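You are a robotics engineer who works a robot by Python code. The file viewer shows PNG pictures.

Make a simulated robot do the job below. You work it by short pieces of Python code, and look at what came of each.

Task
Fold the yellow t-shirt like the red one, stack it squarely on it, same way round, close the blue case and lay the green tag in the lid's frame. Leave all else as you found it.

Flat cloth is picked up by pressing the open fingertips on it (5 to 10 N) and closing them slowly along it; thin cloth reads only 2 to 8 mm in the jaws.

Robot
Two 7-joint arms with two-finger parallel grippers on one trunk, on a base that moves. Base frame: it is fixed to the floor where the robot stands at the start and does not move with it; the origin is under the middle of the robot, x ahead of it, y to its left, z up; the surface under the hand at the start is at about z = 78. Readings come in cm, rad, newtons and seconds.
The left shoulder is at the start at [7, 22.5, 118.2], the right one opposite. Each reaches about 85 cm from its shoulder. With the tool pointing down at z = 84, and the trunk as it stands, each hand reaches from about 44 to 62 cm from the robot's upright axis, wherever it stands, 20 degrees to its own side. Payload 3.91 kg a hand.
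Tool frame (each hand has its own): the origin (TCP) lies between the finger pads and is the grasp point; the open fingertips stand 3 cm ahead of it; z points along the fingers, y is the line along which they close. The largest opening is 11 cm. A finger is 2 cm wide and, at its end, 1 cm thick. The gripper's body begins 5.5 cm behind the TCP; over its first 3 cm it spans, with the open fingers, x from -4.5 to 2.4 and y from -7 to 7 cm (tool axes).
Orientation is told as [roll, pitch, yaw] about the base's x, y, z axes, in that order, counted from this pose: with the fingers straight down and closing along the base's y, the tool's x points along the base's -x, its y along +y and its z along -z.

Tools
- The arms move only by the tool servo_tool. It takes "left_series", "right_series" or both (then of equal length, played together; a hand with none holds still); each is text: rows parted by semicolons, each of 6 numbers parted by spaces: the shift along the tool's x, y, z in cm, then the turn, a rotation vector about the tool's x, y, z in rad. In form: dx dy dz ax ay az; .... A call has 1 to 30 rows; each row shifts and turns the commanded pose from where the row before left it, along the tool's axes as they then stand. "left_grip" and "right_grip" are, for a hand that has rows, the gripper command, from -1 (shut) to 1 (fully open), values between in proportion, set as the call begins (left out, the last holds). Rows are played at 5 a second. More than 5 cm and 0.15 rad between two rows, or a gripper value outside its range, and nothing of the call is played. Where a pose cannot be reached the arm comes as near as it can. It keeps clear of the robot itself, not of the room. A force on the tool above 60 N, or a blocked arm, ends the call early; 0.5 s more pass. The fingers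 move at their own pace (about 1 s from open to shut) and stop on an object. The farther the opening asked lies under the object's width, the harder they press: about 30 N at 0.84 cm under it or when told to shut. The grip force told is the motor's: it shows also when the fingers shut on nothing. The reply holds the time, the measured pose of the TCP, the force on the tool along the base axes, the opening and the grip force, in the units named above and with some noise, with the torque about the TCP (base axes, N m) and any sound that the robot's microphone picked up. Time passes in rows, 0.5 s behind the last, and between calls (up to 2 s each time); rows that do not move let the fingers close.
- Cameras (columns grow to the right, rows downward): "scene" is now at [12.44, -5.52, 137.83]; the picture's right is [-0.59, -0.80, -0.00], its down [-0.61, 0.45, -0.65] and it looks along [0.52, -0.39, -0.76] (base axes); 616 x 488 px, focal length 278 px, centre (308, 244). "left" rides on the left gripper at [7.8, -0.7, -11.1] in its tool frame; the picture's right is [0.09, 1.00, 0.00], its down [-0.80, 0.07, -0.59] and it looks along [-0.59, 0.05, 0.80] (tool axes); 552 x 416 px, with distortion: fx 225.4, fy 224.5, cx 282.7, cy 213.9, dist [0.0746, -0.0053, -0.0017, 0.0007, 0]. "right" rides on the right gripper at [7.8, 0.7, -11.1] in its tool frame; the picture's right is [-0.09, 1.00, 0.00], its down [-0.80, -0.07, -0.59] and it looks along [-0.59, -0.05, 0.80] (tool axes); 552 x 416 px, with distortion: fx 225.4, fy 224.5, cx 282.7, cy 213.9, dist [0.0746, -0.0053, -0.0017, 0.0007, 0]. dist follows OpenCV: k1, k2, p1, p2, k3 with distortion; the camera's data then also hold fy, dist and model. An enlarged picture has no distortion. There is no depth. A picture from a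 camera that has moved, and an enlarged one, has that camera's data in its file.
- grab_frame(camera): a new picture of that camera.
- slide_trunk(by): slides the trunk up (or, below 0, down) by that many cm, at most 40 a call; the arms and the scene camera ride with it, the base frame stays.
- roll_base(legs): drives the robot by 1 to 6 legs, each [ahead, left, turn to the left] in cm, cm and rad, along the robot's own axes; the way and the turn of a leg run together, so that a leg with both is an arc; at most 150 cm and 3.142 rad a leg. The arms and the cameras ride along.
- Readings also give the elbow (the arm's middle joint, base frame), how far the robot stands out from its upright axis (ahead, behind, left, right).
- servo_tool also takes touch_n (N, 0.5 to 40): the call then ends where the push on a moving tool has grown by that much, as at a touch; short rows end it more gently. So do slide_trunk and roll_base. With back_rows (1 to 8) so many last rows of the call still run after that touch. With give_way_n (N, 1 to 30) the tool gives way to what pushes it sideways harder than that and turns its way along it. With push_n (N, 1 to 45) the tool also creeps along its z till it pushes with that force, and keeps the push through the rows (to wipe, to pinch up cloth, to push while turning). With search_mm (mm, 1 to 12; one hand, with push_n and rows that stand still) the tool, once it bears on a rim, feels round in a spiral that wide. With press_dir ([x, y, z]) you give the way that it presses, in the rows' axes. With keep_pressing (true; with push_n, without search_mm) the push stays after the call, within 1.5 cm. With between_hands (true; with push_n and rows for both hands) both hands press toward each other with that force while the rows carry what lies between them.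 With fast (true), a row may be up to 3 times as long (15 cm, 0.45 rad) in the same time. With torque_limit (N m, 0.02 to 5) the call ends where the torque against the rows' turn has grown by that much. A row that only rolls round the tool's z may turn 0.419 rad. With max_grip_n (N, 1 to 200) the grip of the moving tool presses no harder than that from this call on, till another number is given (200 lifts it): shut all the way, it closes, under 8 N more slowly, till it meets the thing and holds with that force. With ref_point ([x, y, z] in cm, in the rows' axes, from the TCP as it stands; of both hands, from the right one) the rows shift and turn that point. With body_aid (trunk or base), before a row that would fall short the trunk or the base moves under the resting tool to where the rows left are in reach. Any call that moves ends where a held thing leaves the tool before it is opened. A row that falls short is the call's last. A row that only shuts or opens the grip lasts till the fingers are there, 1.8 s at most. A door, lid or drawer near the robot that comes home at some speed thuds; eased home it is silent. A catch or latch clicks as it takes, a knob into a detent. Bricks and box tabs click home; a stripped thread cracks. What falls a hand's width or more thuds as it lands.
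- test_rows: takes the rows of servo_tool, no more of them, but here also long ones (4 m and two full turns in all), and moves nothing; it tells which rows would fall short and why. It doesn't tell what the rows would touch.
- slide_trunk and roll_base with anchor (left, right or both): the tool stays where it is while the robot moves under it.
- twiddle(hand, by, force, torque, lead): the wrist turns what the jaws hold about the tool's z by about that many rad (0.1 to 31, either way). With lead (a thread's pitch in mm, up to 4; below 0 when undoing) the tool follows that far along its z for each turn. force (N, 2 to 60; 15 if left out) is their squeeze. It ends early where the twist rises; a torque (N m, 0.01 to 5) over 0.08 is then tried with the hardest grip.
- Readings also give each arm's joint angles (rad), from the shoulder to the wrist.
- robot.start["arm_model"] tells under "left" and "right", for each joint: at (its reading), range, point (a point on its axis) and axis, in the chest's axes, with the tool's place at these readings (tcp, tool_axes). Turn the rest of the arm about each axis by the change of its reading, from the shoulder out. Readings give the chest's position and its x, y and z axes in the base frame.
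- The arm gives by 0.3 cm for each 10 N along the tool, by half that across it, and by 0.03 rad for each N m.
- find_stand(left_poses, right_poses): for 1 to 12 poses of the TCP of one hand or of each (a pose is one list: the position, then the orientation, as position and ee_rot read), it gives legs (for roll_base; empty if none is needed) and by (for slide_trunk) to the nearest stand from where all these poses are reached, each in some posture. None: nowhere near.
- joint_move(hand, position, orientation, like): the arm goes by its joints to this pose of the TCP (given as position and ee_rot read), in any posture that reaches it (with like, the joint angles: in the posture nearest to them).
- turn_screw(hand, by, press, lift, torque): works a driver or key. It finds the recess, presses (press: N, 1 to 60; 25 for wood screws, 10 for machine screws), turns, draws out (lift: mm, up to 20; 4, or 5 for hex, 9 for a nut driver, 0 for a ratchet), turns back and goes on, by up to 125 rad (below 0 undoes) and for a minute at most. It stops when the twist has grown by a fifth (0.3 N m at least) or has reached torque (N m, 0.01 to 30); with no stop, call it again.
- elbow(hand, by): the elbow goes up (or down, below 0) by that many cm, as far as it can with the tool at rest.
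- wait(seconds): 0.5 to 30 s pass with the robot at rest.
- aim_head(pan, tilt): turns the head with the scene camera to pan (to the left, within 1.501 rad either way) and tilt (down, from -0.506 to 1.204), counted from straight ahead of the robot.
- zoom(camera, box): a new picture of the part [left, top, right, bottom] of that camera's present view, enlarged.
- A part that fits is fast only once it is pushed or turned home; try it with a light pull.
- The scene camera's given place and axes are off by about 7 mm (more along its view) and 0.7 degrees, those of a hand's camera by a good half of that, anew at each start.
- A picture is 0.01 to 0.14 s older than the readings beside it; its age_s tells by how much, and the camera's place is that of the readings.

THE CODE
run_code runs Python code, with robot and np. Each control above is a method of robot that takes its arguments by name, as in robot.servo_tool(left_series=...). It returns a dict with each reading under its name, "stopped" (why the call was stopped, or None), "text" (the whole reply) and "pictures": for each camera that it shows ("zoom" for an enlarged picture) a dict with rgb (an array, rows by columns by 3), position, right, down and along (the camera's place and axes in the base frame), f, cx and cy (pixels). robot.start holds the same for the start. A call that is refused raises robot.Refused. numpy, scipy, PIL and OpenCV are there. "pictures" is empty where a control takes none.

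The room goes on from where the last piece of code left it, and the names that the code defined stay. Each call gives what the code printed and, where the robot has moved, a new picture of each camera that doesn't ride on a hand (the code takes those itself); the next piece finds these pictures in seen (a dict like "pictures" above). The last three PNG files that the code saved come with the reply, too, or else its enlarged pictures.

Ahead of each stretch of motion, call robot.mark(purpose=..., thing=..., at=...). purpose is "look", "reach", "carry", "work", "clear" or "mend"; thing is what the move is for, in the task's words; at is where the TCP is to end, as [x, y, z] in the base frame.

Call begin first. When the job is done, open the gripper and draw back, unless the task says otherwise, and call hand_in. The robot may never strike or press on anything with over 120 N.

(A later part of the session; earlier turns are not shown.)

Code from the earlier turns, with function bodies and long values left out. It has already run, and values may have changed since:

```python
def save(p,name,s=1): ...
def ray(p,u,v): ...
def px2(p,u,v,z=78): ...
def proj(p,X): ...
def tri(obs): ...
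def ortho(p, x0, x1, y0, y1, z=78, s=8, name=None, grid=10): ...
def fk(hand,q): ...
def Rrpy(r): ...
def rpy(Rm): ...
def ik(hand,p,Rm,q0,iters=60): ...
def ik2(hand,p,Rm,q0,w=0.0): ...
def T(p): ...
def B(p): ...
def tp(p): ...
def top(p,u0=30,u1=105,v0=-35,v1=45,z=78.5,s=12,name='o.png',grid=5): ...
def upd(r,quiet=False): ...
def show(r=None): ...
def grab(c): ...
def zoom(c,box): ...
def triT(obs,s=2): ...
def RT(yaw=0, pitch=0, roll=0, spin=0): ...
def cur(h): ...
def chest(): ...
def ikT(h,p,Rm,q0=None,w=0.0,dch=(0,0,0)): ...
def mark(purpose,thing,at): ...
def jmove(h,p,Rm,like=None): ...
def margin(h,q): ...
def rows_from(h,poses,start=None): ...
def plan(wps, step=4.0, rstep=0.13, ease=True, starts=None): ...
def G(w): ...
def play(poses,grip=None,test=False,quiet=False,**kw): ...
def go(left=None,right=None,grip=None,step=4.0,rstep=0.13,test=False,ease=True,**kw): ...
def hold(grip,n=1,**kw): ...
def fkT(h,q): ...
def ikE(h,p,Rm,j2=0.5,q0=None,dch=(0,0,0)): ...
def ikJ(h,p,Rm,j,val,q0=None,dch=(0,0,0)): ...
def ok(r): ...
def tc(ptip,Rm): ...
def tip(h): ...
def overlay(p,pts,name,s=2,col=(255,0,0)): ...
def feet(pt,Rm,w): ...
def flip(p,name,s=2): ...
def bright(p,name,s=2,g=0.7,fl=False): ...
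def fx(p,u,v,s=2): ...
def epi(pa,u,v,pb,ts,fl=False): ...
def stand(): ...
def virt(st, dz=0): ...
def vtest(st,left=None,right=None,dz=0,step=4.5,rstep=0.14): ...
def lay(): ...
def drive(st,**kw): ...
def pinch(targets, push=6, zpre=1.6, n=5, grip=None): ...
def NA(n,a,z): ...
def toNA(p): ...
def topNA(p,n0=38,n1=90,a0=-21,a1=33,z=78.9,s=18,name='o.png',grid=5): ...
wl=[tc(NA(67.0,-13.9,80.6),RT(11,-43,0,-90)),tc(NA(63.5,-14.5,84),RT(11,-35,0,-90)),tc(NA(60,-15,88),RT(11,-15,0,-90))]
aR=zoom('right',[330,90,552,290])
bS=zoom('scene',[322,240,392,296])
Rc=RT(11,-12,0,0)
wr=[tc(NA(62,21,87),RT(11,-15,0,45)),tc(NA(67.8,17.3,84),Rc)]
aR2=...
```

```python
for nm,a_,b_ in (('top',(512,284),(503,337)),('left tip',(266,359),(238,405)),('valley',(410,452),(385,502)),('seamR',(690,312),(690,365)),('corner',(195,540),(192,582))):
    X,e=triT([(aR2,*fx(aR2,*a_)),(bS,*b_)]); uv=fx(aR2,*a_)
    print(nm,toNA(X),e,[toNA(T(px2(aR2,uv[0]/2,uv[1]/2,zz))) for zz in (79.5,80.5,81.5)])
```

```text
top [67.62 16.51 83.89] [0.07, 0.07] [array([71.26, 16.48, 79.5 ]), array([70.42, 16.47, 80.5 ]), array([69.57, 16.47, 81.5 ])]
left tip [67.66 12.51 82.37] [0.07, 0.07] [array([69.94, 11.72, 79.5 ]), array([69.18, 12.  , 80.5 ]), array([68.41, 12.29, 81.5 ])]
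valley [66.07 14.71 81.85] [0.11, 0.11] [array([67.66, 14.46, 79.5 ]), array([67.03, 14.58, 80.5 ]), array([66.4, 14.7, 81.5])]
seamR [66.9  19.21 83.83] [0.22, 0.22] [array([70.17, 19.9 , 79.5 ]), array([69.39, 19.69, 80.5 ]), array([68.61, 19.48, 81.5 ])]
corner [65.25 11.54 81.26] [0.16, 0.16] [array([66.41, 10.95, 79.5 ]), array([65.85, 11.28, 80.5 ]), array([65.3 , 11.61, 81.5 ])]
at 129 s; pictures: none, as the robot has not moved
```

```python
pC=NA(68.7,16.5,80.0)
mark('work','yellow t-shirt',pC+[0,0,3])
go(right=[tc(pC+[0,0,2.2],Rc),tc(pC,Rc)],step=1.6,quiet=True)
a1=zoom('right',[170,100,400,280]); bright(a1,'z1.png',g=0.9,fl=True)
hold({'right':0},1,max_grip_n=30)
a2=zoom('right',[170,100,400,280]); bright(a2,'z2.png',g=0.9,fl=True)
```

```text
l T [54.97 26.62 90.87] rpyT [ 15.2  -0.3 -79.1] F [-0.5, -2.2, -1.3] w 2.21 gf 0.1 q [ 0.75  0.93 -1.18  2.03 -1.31 -0.76  0.93]
r T [70.03 -2.65 82.91] rpyT [  0.1 -12.   11. ] F [-0.3, 1.5, 1.5] w 0.34 gf 30.2 q [ 0.12 -0.01 -0.3   1.49  0.12 -1.39  0.11]
clock: 132.2 | right joints allow a turn about the tool's z of: [1.047, -5.76] | robot x, y, heading: [17.23, -4.24, -0.243] | chest position: [17.81, -4.04, 132.12] | stopped: None
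at 132 s; pictures: scene, z1.png, z2.png
```

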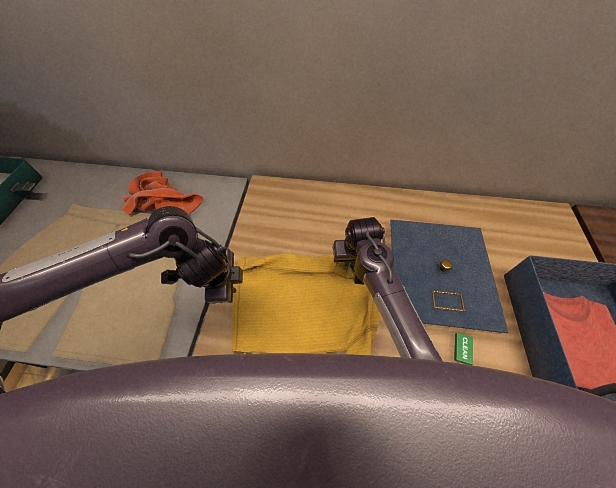

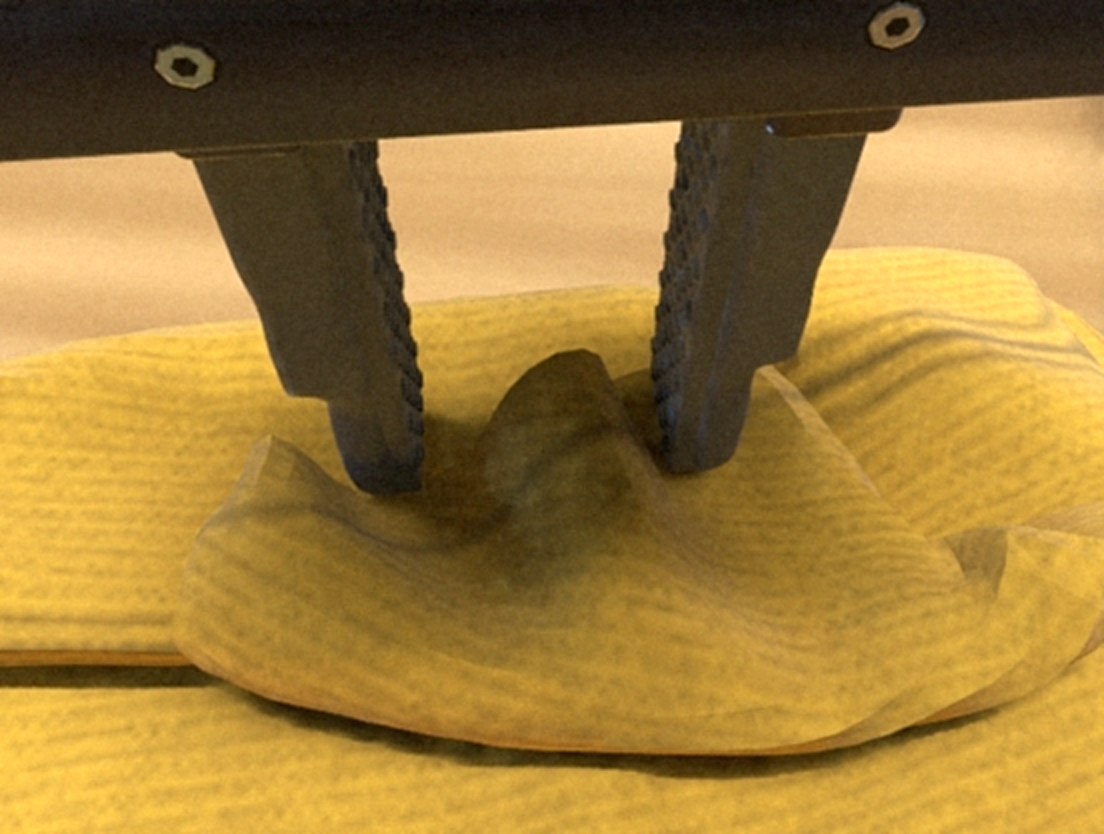

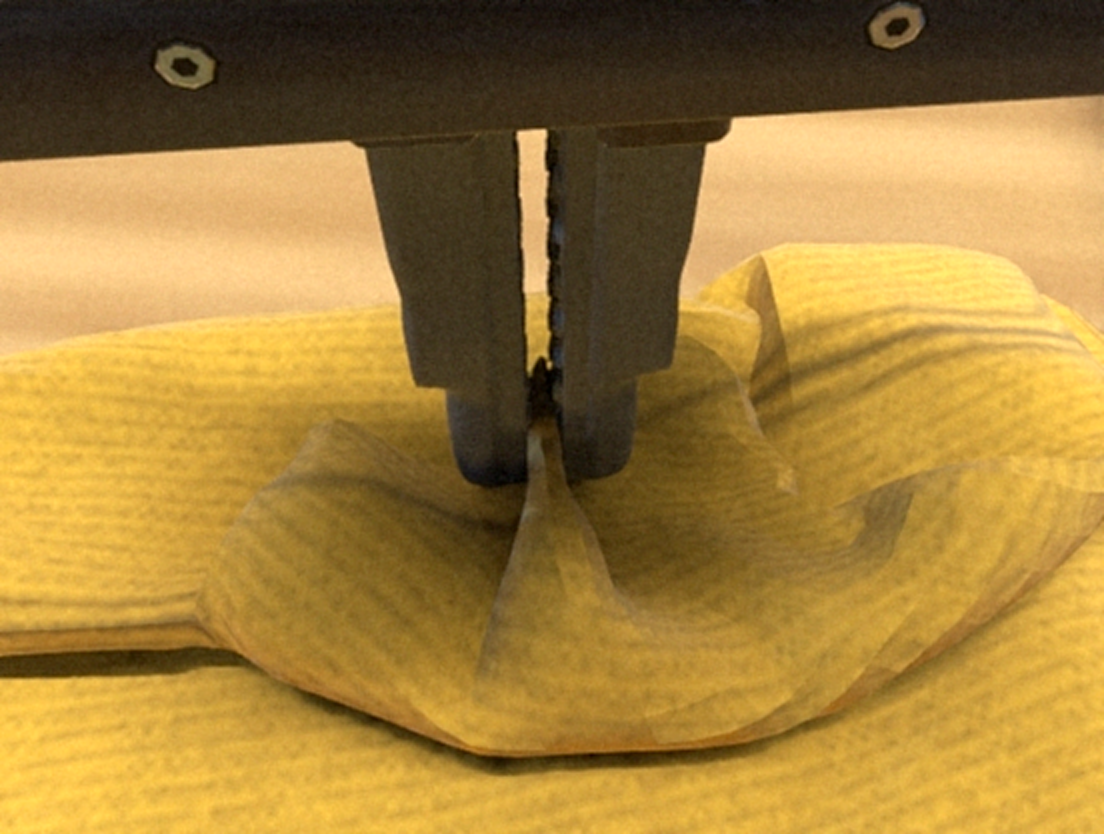

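```python
wr=[tc(NA(66.5,16.6,83.0),RT(11,-24)),tc(NA(62,16.9,83.2),RT(11,-36)),tc(NA(57.6,17.2,80.6),RT(11,-45))]
if ok(go(right=wr,step=2,test=True)):
    mark('work','yellow t-shirt',wr[-1][0])
    go(right=wr,step=2)
    a2=zoom('right',[130,100,440,300]); bright(a2,'z2.png',g=0.9,fl=True)
    zB=zoom('scene',[200,200,420,370]); bright(zB,'z1.png',g=0.9)
```

```text
9 rows: every row is in reach
l T [54.99 26.59 90.88] rpyT [ 15.2  -0.3 -79.1] F [-1.0, -2.0, -1.3] w 2.21 gf 0.1 q [ 0.75  0.93 -1.18  2.02 -1.3  -0.76  0.92]
r T [57.81 -5.73 82.77] rpyT [ -0.2 -45.2  11.2] F [-1.1, 2.7, 0.7] w 0.34 gf 29.7 q [-0.46  0.34 -0.56  1.92  0.47 -0.6   0.16]
clock: 134.4 | right joints allow a turn about the tool's z of: [1.396, -4.887] | robot x, y, heading: [17.23, -4.24, -0.243] | chest position: [17.66, -4.05, 132.2] | stopped: None
at 135 s; pictures: scene, z2.png, z1.png
```

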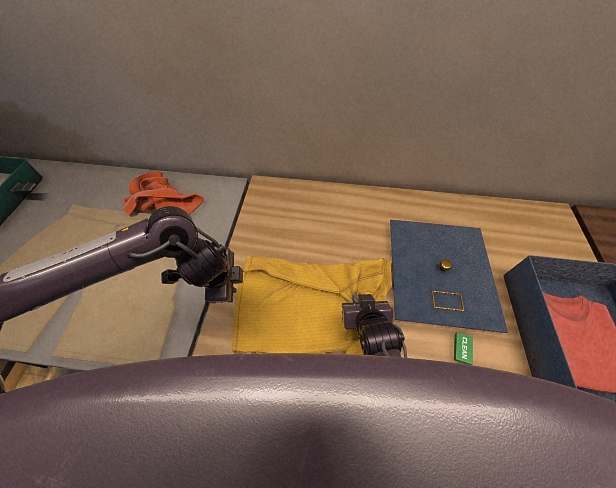

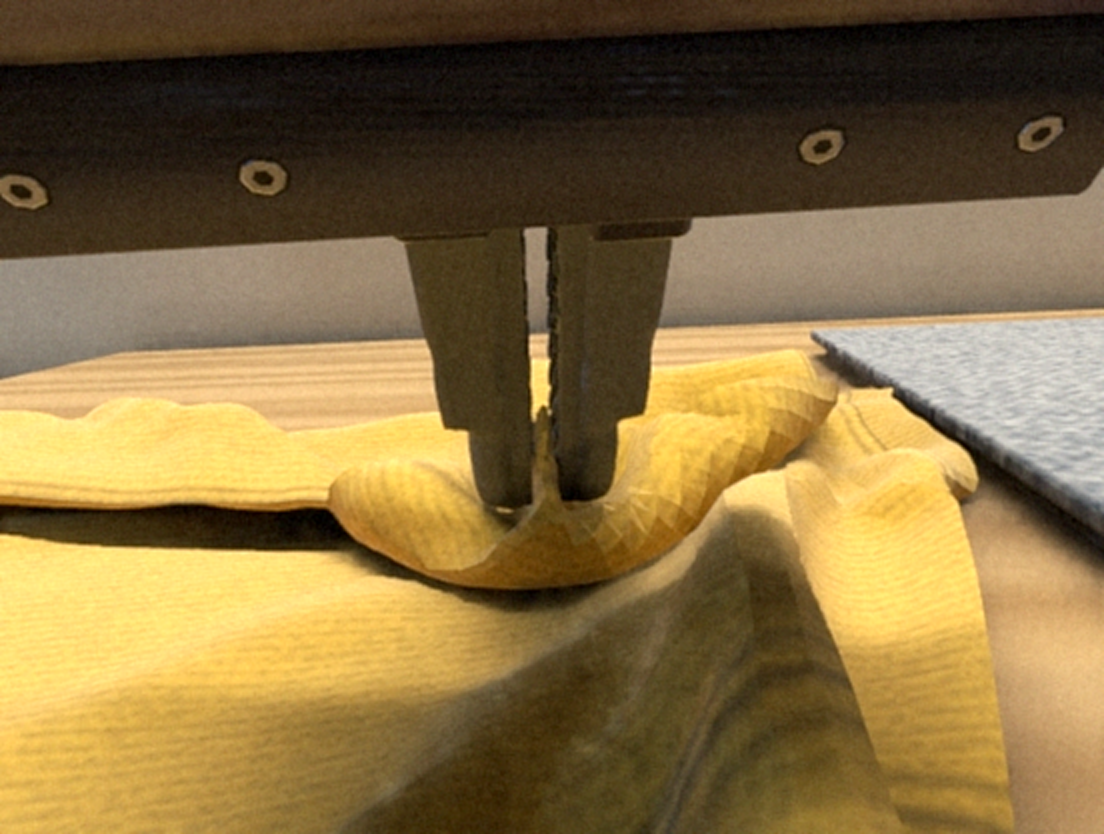

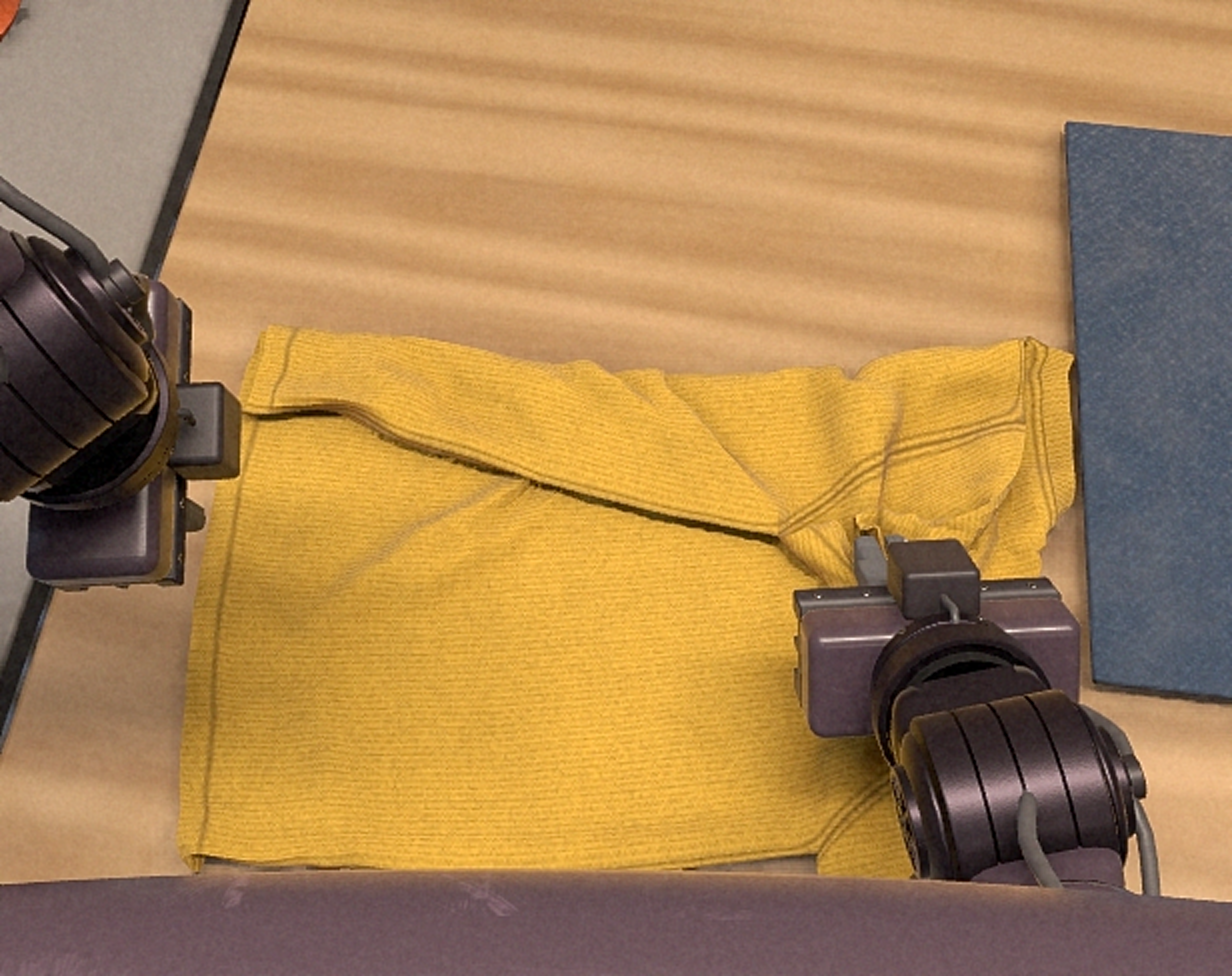

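```python
wr=[tc(NA(61.5,17.2,86.5),RT(11,-58)),tc(NA(70,17.3,92),RT(11,-70)),tc(NA(81.5,17.5,88.3),RT(11,-60))]
if ok(go(right=wr,step=2.6,test=True)):
    mark('mend','yellow t-shirt',wr[-1][0])
    go(right=wr,step=2.6)
    a2=zoom('right',[60,0,500,300]); bright(a2,'z2.png',g=0.9,fl=True)
    zB=zoom('scene',[200,190,420,360]); bright(zB,'z1.png',g=0.9)
```

```text
12 rows: every row is in reach
l T [54.96 26.61 90.88] rpyT [ 15.2  -0.3 -79.1] F [-1.4, -2.1, -1.2] w 2.21 gf 0.0 q [ 0.75  0.93 -1.18  2.03 -1.3  -0.77  0.92]
r T [80.84 -1.45 89.72] rpyT [  0.3 -59.8  10.5] F [-2.1, 2.8, -1.8] w 0.34 gf 29.9 q [ 0.12  0.14 -0.46  1.48  0.27 -0.53  0.21]
clock: 137.6 | right joints allow a turn about the tool's z of: [0.873, -5.411] | robot x, y, heading: [17.23, -4.24, -0.243] | chest position: [17.82, -4.05, 132.2] | stopped: None
at 138 s; pictures: scene, z2.png, z1.png
```

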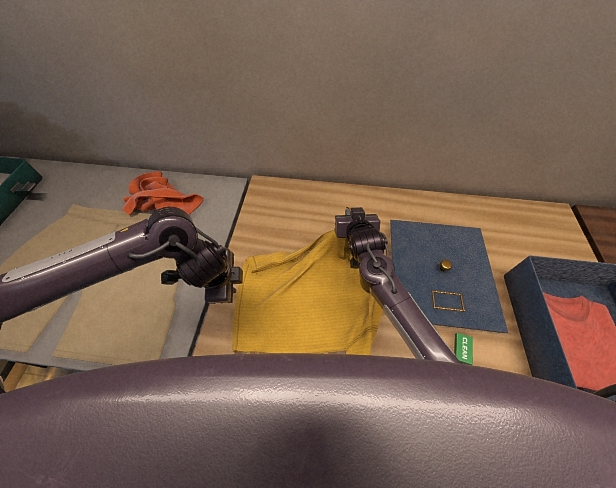

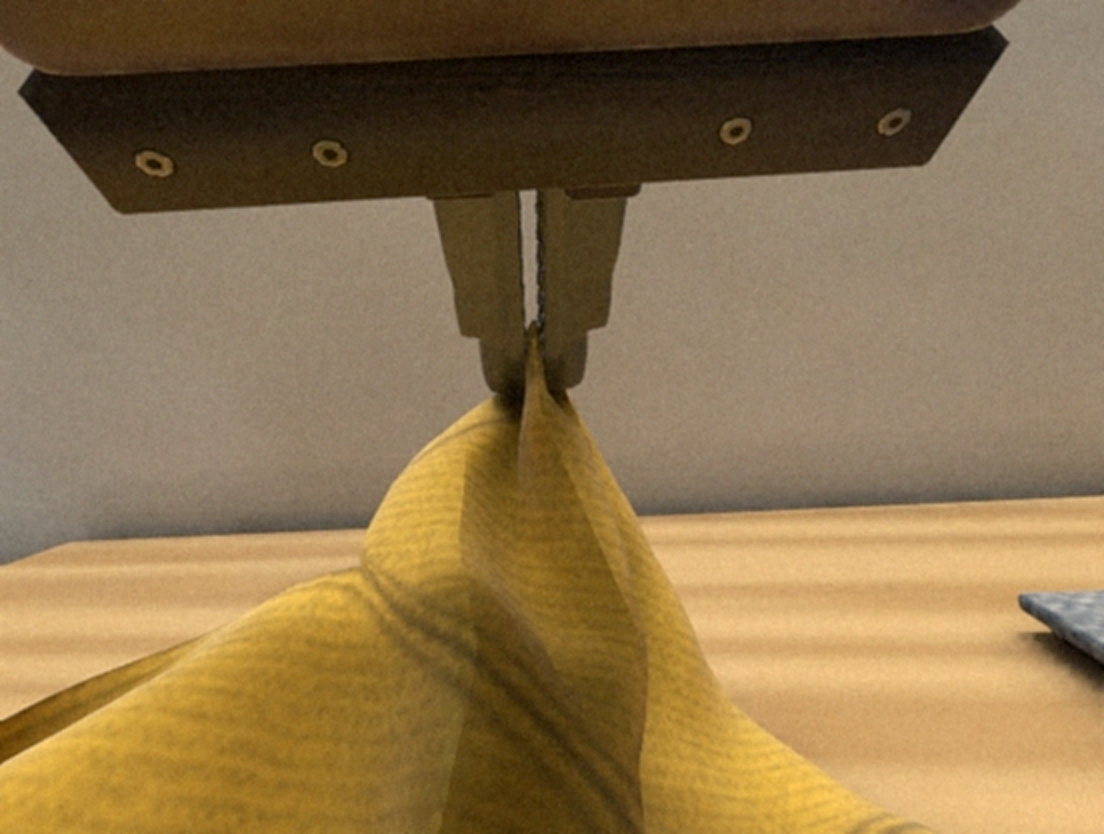

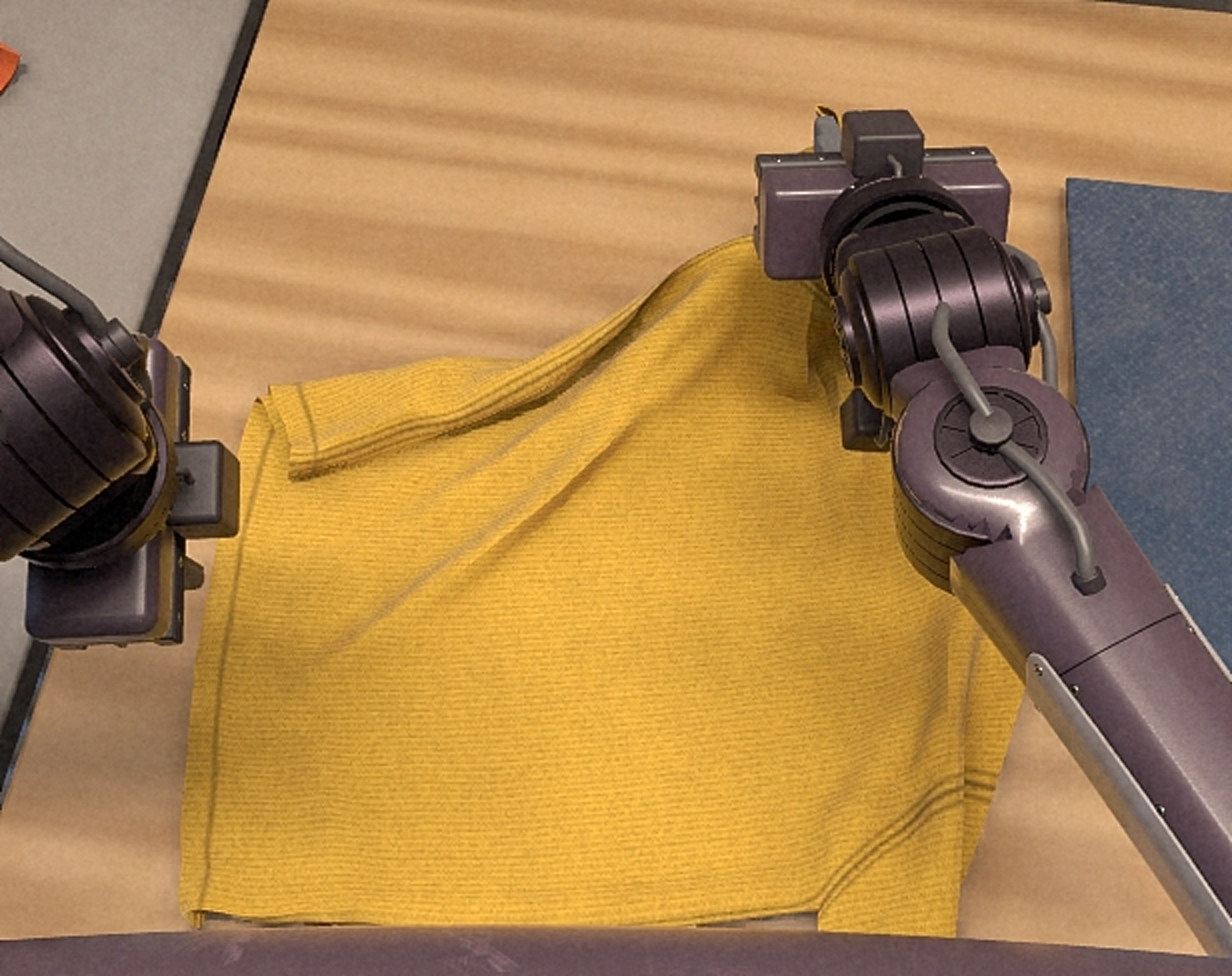

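```python
wr=[tc(NA(74,16.3,92),RT(11,-72)),tc(NA(67,15.8,91.0),RT(11,-76)),tc(NA(62,15.8,87.2),RT(11,-75))]
if ok(go(right=wr,step=2.4,test=True)):
    mark('mend','yellow t-shirt',wr[-1][0])
    go(right=wr,step=2.4)
    a2=zoom('right',[60,0,500,300]); bright(a2,'z2.png',g=0.9,fl=True)
    zB=zoom('scene',[200,200,420,370]); bright(zB,'z1.png',g=0.9); topNA(zB)
```

```text
11 rows: every row is in reach
l T [54.97 26.59 90.88] rpyT [ 15.2  -0.3 -79.1] F [-1.3, -2.3, -0.8] w 2.21 gf 0.0 q [ 0.75  0.93 -1.18  2.02 -1.3  -0.76  0.92]
r T [61.04 -3.75 87.93] rpyT [ -0.5 -75.3  11.8] F [-1.5, 3.7, -1.9] w 0.34 gf 30.6 q [-0.44  0.31 -0.63  1.79  0.61  0.01  0.16]
clock: 140.3 | right joints allow a turn about the tool's z of: [2.443, -3.491] | robot x, y, heading: [17.23, -4.24, -0.243] | chest position: [17.66, -4.04, 132.16] | stopped: None
at 140 s; pictures: scene, z2.png, z1.png, o.png
```

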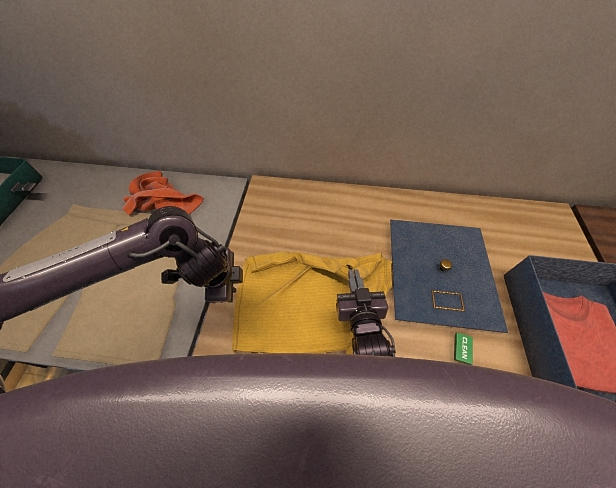

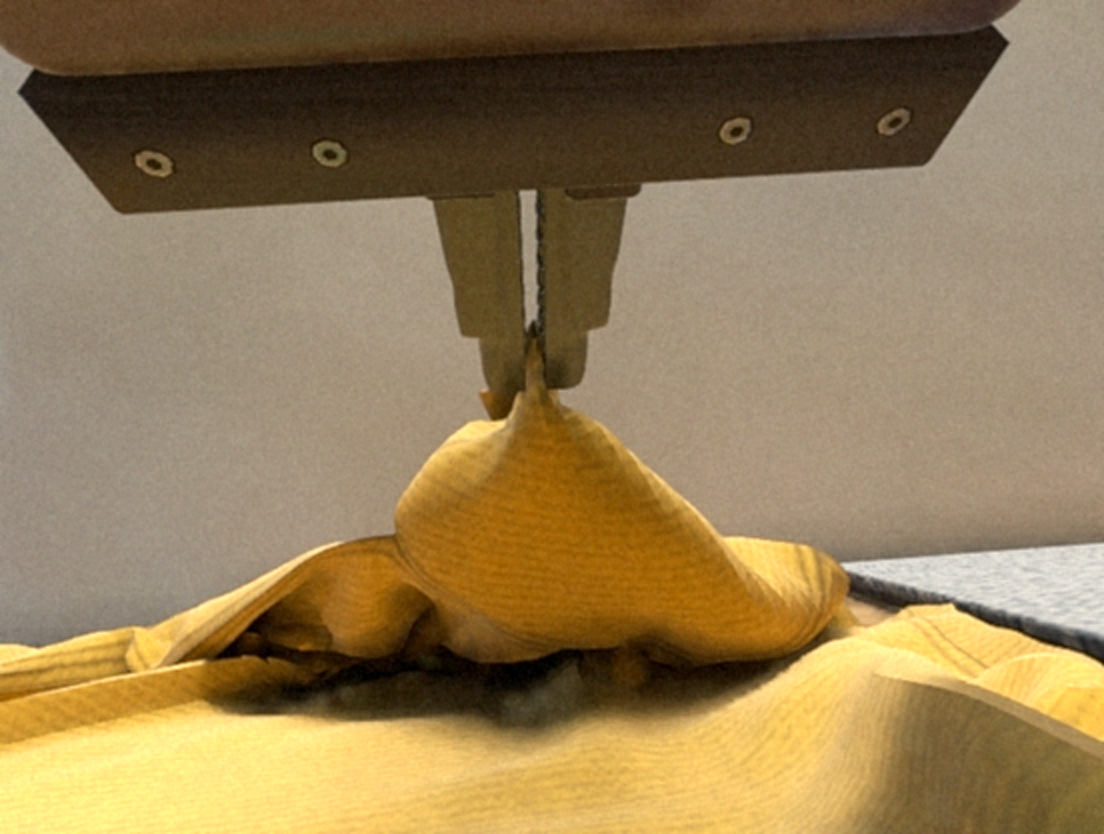

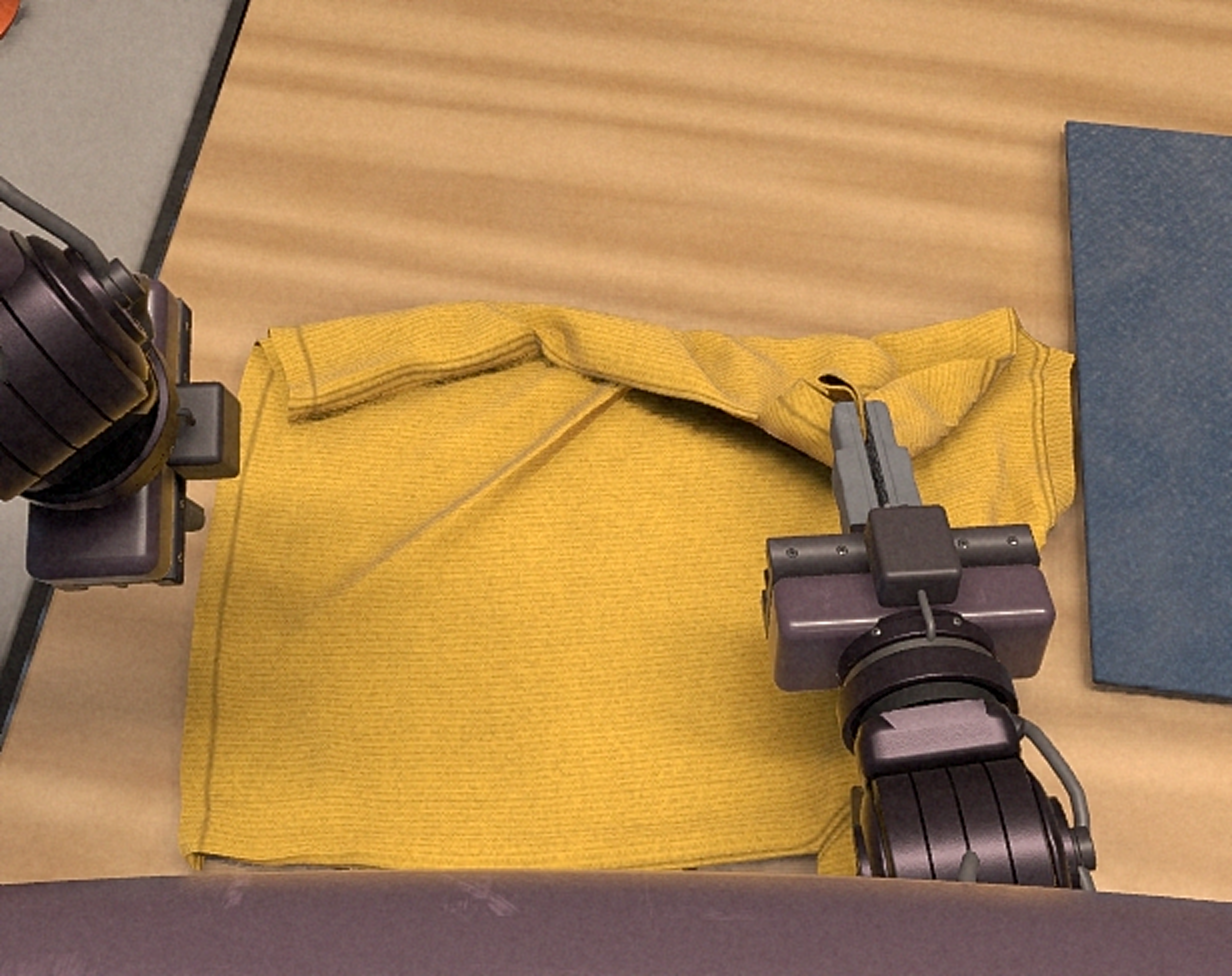

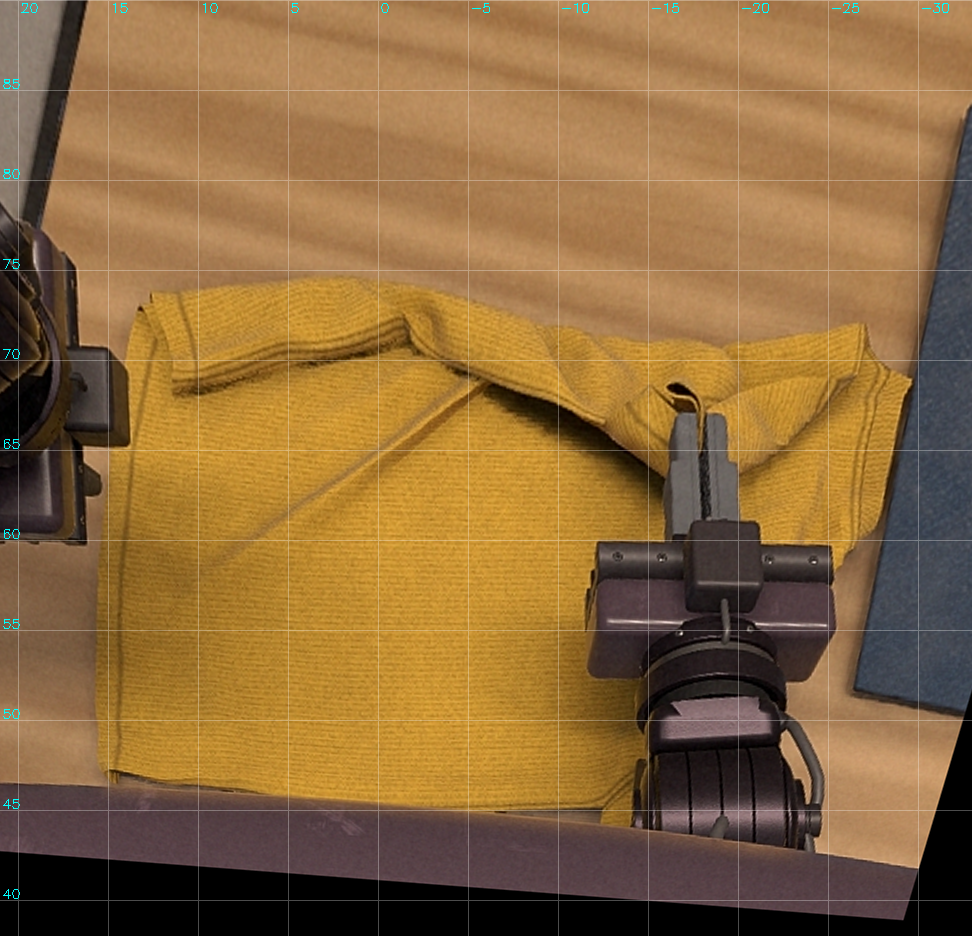

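```python
wr=[tc(NA(71,15.5,91),RT(11,-70)),tc(NA(81,15.2,87),RT(11,-52)),tc(NA(86.3,15.0,80.0),RT(11,-35))]
if ok(go(right=wr,step=2.8,test=True)):
    mark('mend','yellow t-shirt',wr[-1][0])
    go(right=wr,step=2.8)
    a2=zoom('right',[60,0,500,300]); bright(a2,'z2.png',g=0.9,fl=True)
    zB=zoom('scene',[200,190,420,360]); bright(zB,'z1.png',g=0.9); topNA(zB)
```

```text
12 rows: every row is in reach
l T [54.97 26.63 90.87] rpyT [ 15.2  -0.3 -79.1] F [-1.6, -2.2, -0.3] w 2.21 gf 0.0 q [ 0.75  0.94 -1.18  2.03 -1.3  -0.77  0.93]
r T [85.92  2.06 82.32] rpyT [  0.2 -34.8  10.9] F [-0.8, 2.4, 0.4] w 0.34 gf 29.6 q [ 0.5  -0.07 -0.34  0.89  0.1  -0.79  0.21]
clock: 143.9 | right joints allow a turn about the tool's z of: [0.524, -5.585] | robot x, y, heading: [17.23, -4.24, -0.243] | chest position: [17.88, -4.04, 132.15] | stopped: None
at 144 s; pictures: scene, z2.png, z1.png, o.png
```

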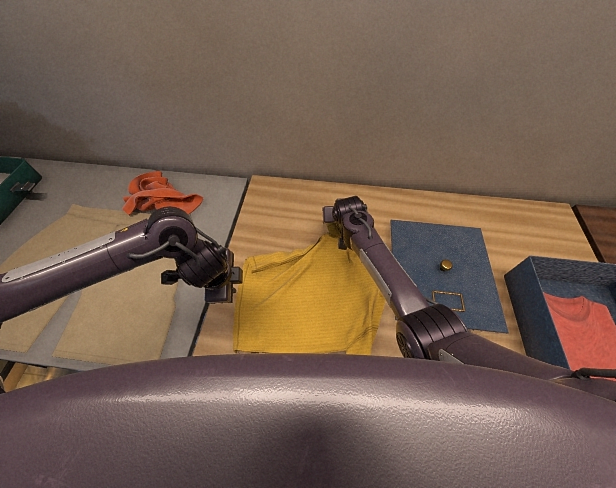

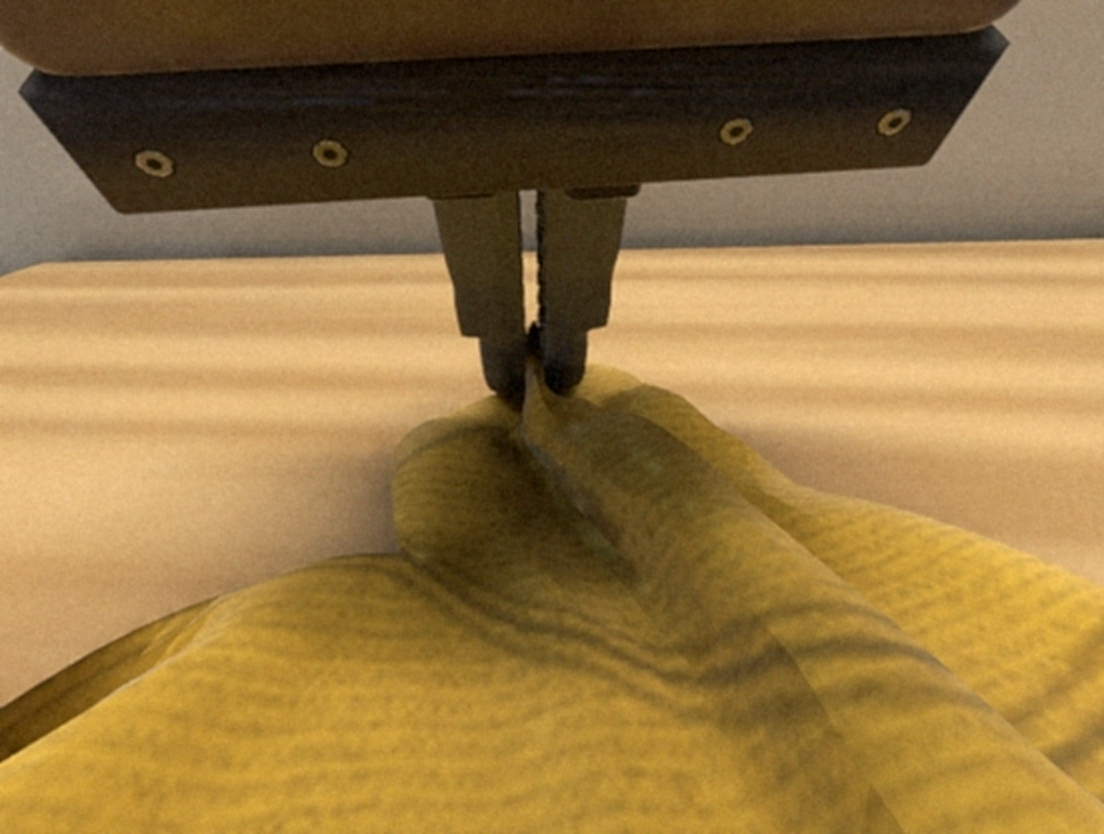

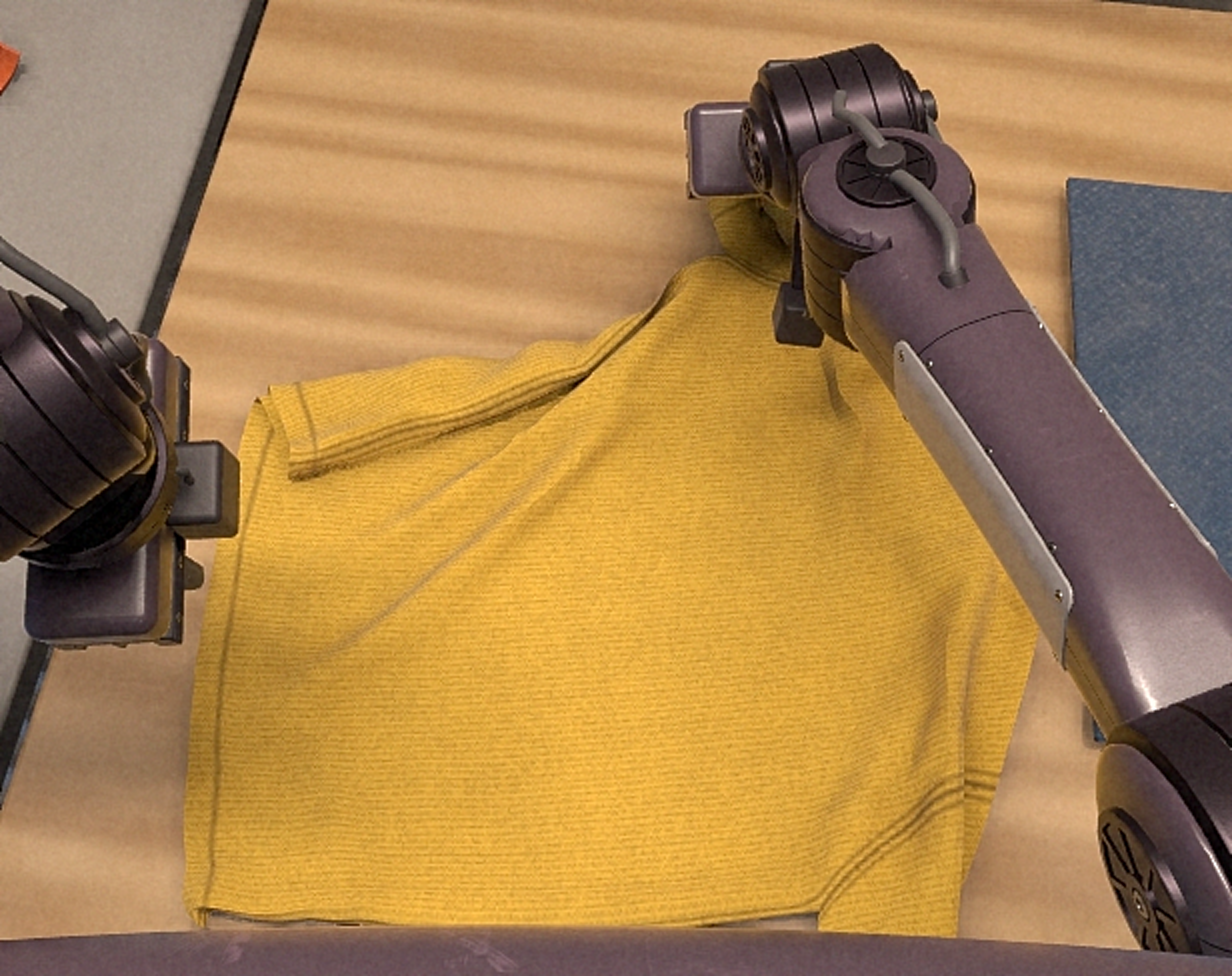

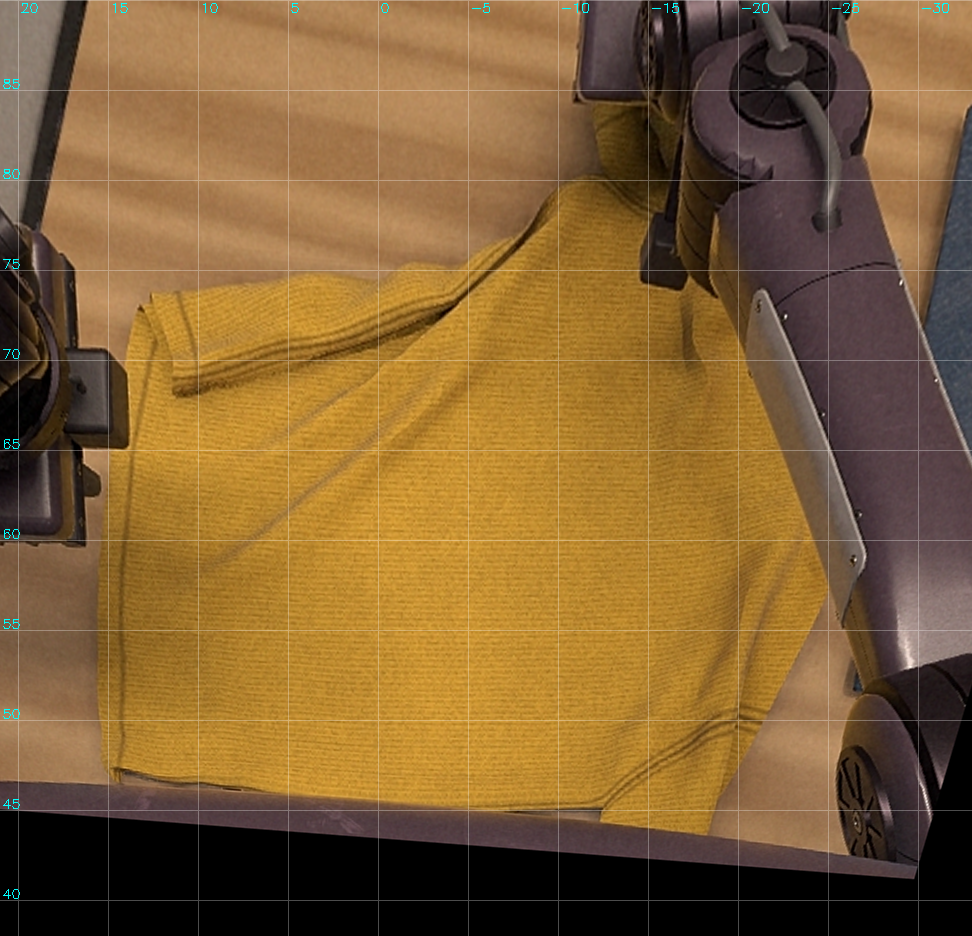

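```python
wr=[tc(NA(85.6,15.2,82.5),RT(11,-35)),tc(NA(83.5,19,86),RT(11,-28,0,45)),tc(NA(82,21,86),RT(11,-22,0,90))]
wl=[tc(NA(62,-14.5,87.5),RT(11,-12,0,-90)),tc(NA(66,-12.5,86),RT(11,-6,0,-90)),tc(NA(69.5,-10.8,84),RT(11,0,0,-90))]
if ok(go(left=wl,right=wr,test=True)):
    mark('mend','yellow t-shirt',wr[-1][0])
    hold({'right':4.2},1)
    go(left=wl,right=wr,grip={'left':4.5})
    aR=zoom('right',[100,0,500,260]); bright(aR,'z2.png',g=0.9,fl=True)
    aL=zoom('left',[170,40,400,215]); bright(aL,'z1.png',g=0.9,fl=True)
    zB=zoom('scene',[200,190,420,360]); topNA(zB,38,95)
```

```text
14 rows: every row is in reach
l T [54.96 26.62 90.87] rpyT [ 15.2  -0.3 -79.1] F [-1.6, -2.1, -0.3] w 2.21 gf 0.1 q [ 0.75  0.94 -1.18  2.03 -1.3  -0.77  0.93]
r T [85.84  2.13 82.45] rpyT [  0.1 -34.8  10.9] F [-1.3, 2.0, -0.7] w 4.24 gf 0.0 q [ 0.5  -0.07 -0.34  0.89  0.1  -0.79  0.21]
clock: 145.9 | right joints allow a turn about the tool's z of: [0.524, -5.585] | robot x, y, heading: [17.23, -4.24, -0.243] | chest position: [17.88, -4.04, 132.15] | stopped: None
l T [65.97 24.34 87.04] rpyT [ -0.1   0.  -78.7] F [0.7, -1.2, 0.5] w 4.5 gf 0.1 q [ 1.14  0.53 -1.51  1.31 -1.31 -0.31  0.8 ]
r T [83.49 -4.48 88.71] rpyT [-22.   -0.3 100.7] F [-0.9, 2.3, 0.3] w 4.24 gf 0.0 q [ 0.6   0.23 -0.42  1.13 -0.76 -1.1  -0.54]
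clock: 149.7 | left joints allow a turn about the tool's z of: [4.189, -2.269] | right joints allow a turn about the tool's z of: [2.793, -4.014] | robot x, y, heading: [17.23, -4.24, -0.243] | chest position: [17.97, -4.18, 132.2] | stopped: None
at 150 s; pictures: scene, z2.png, z1.png, o.png
```

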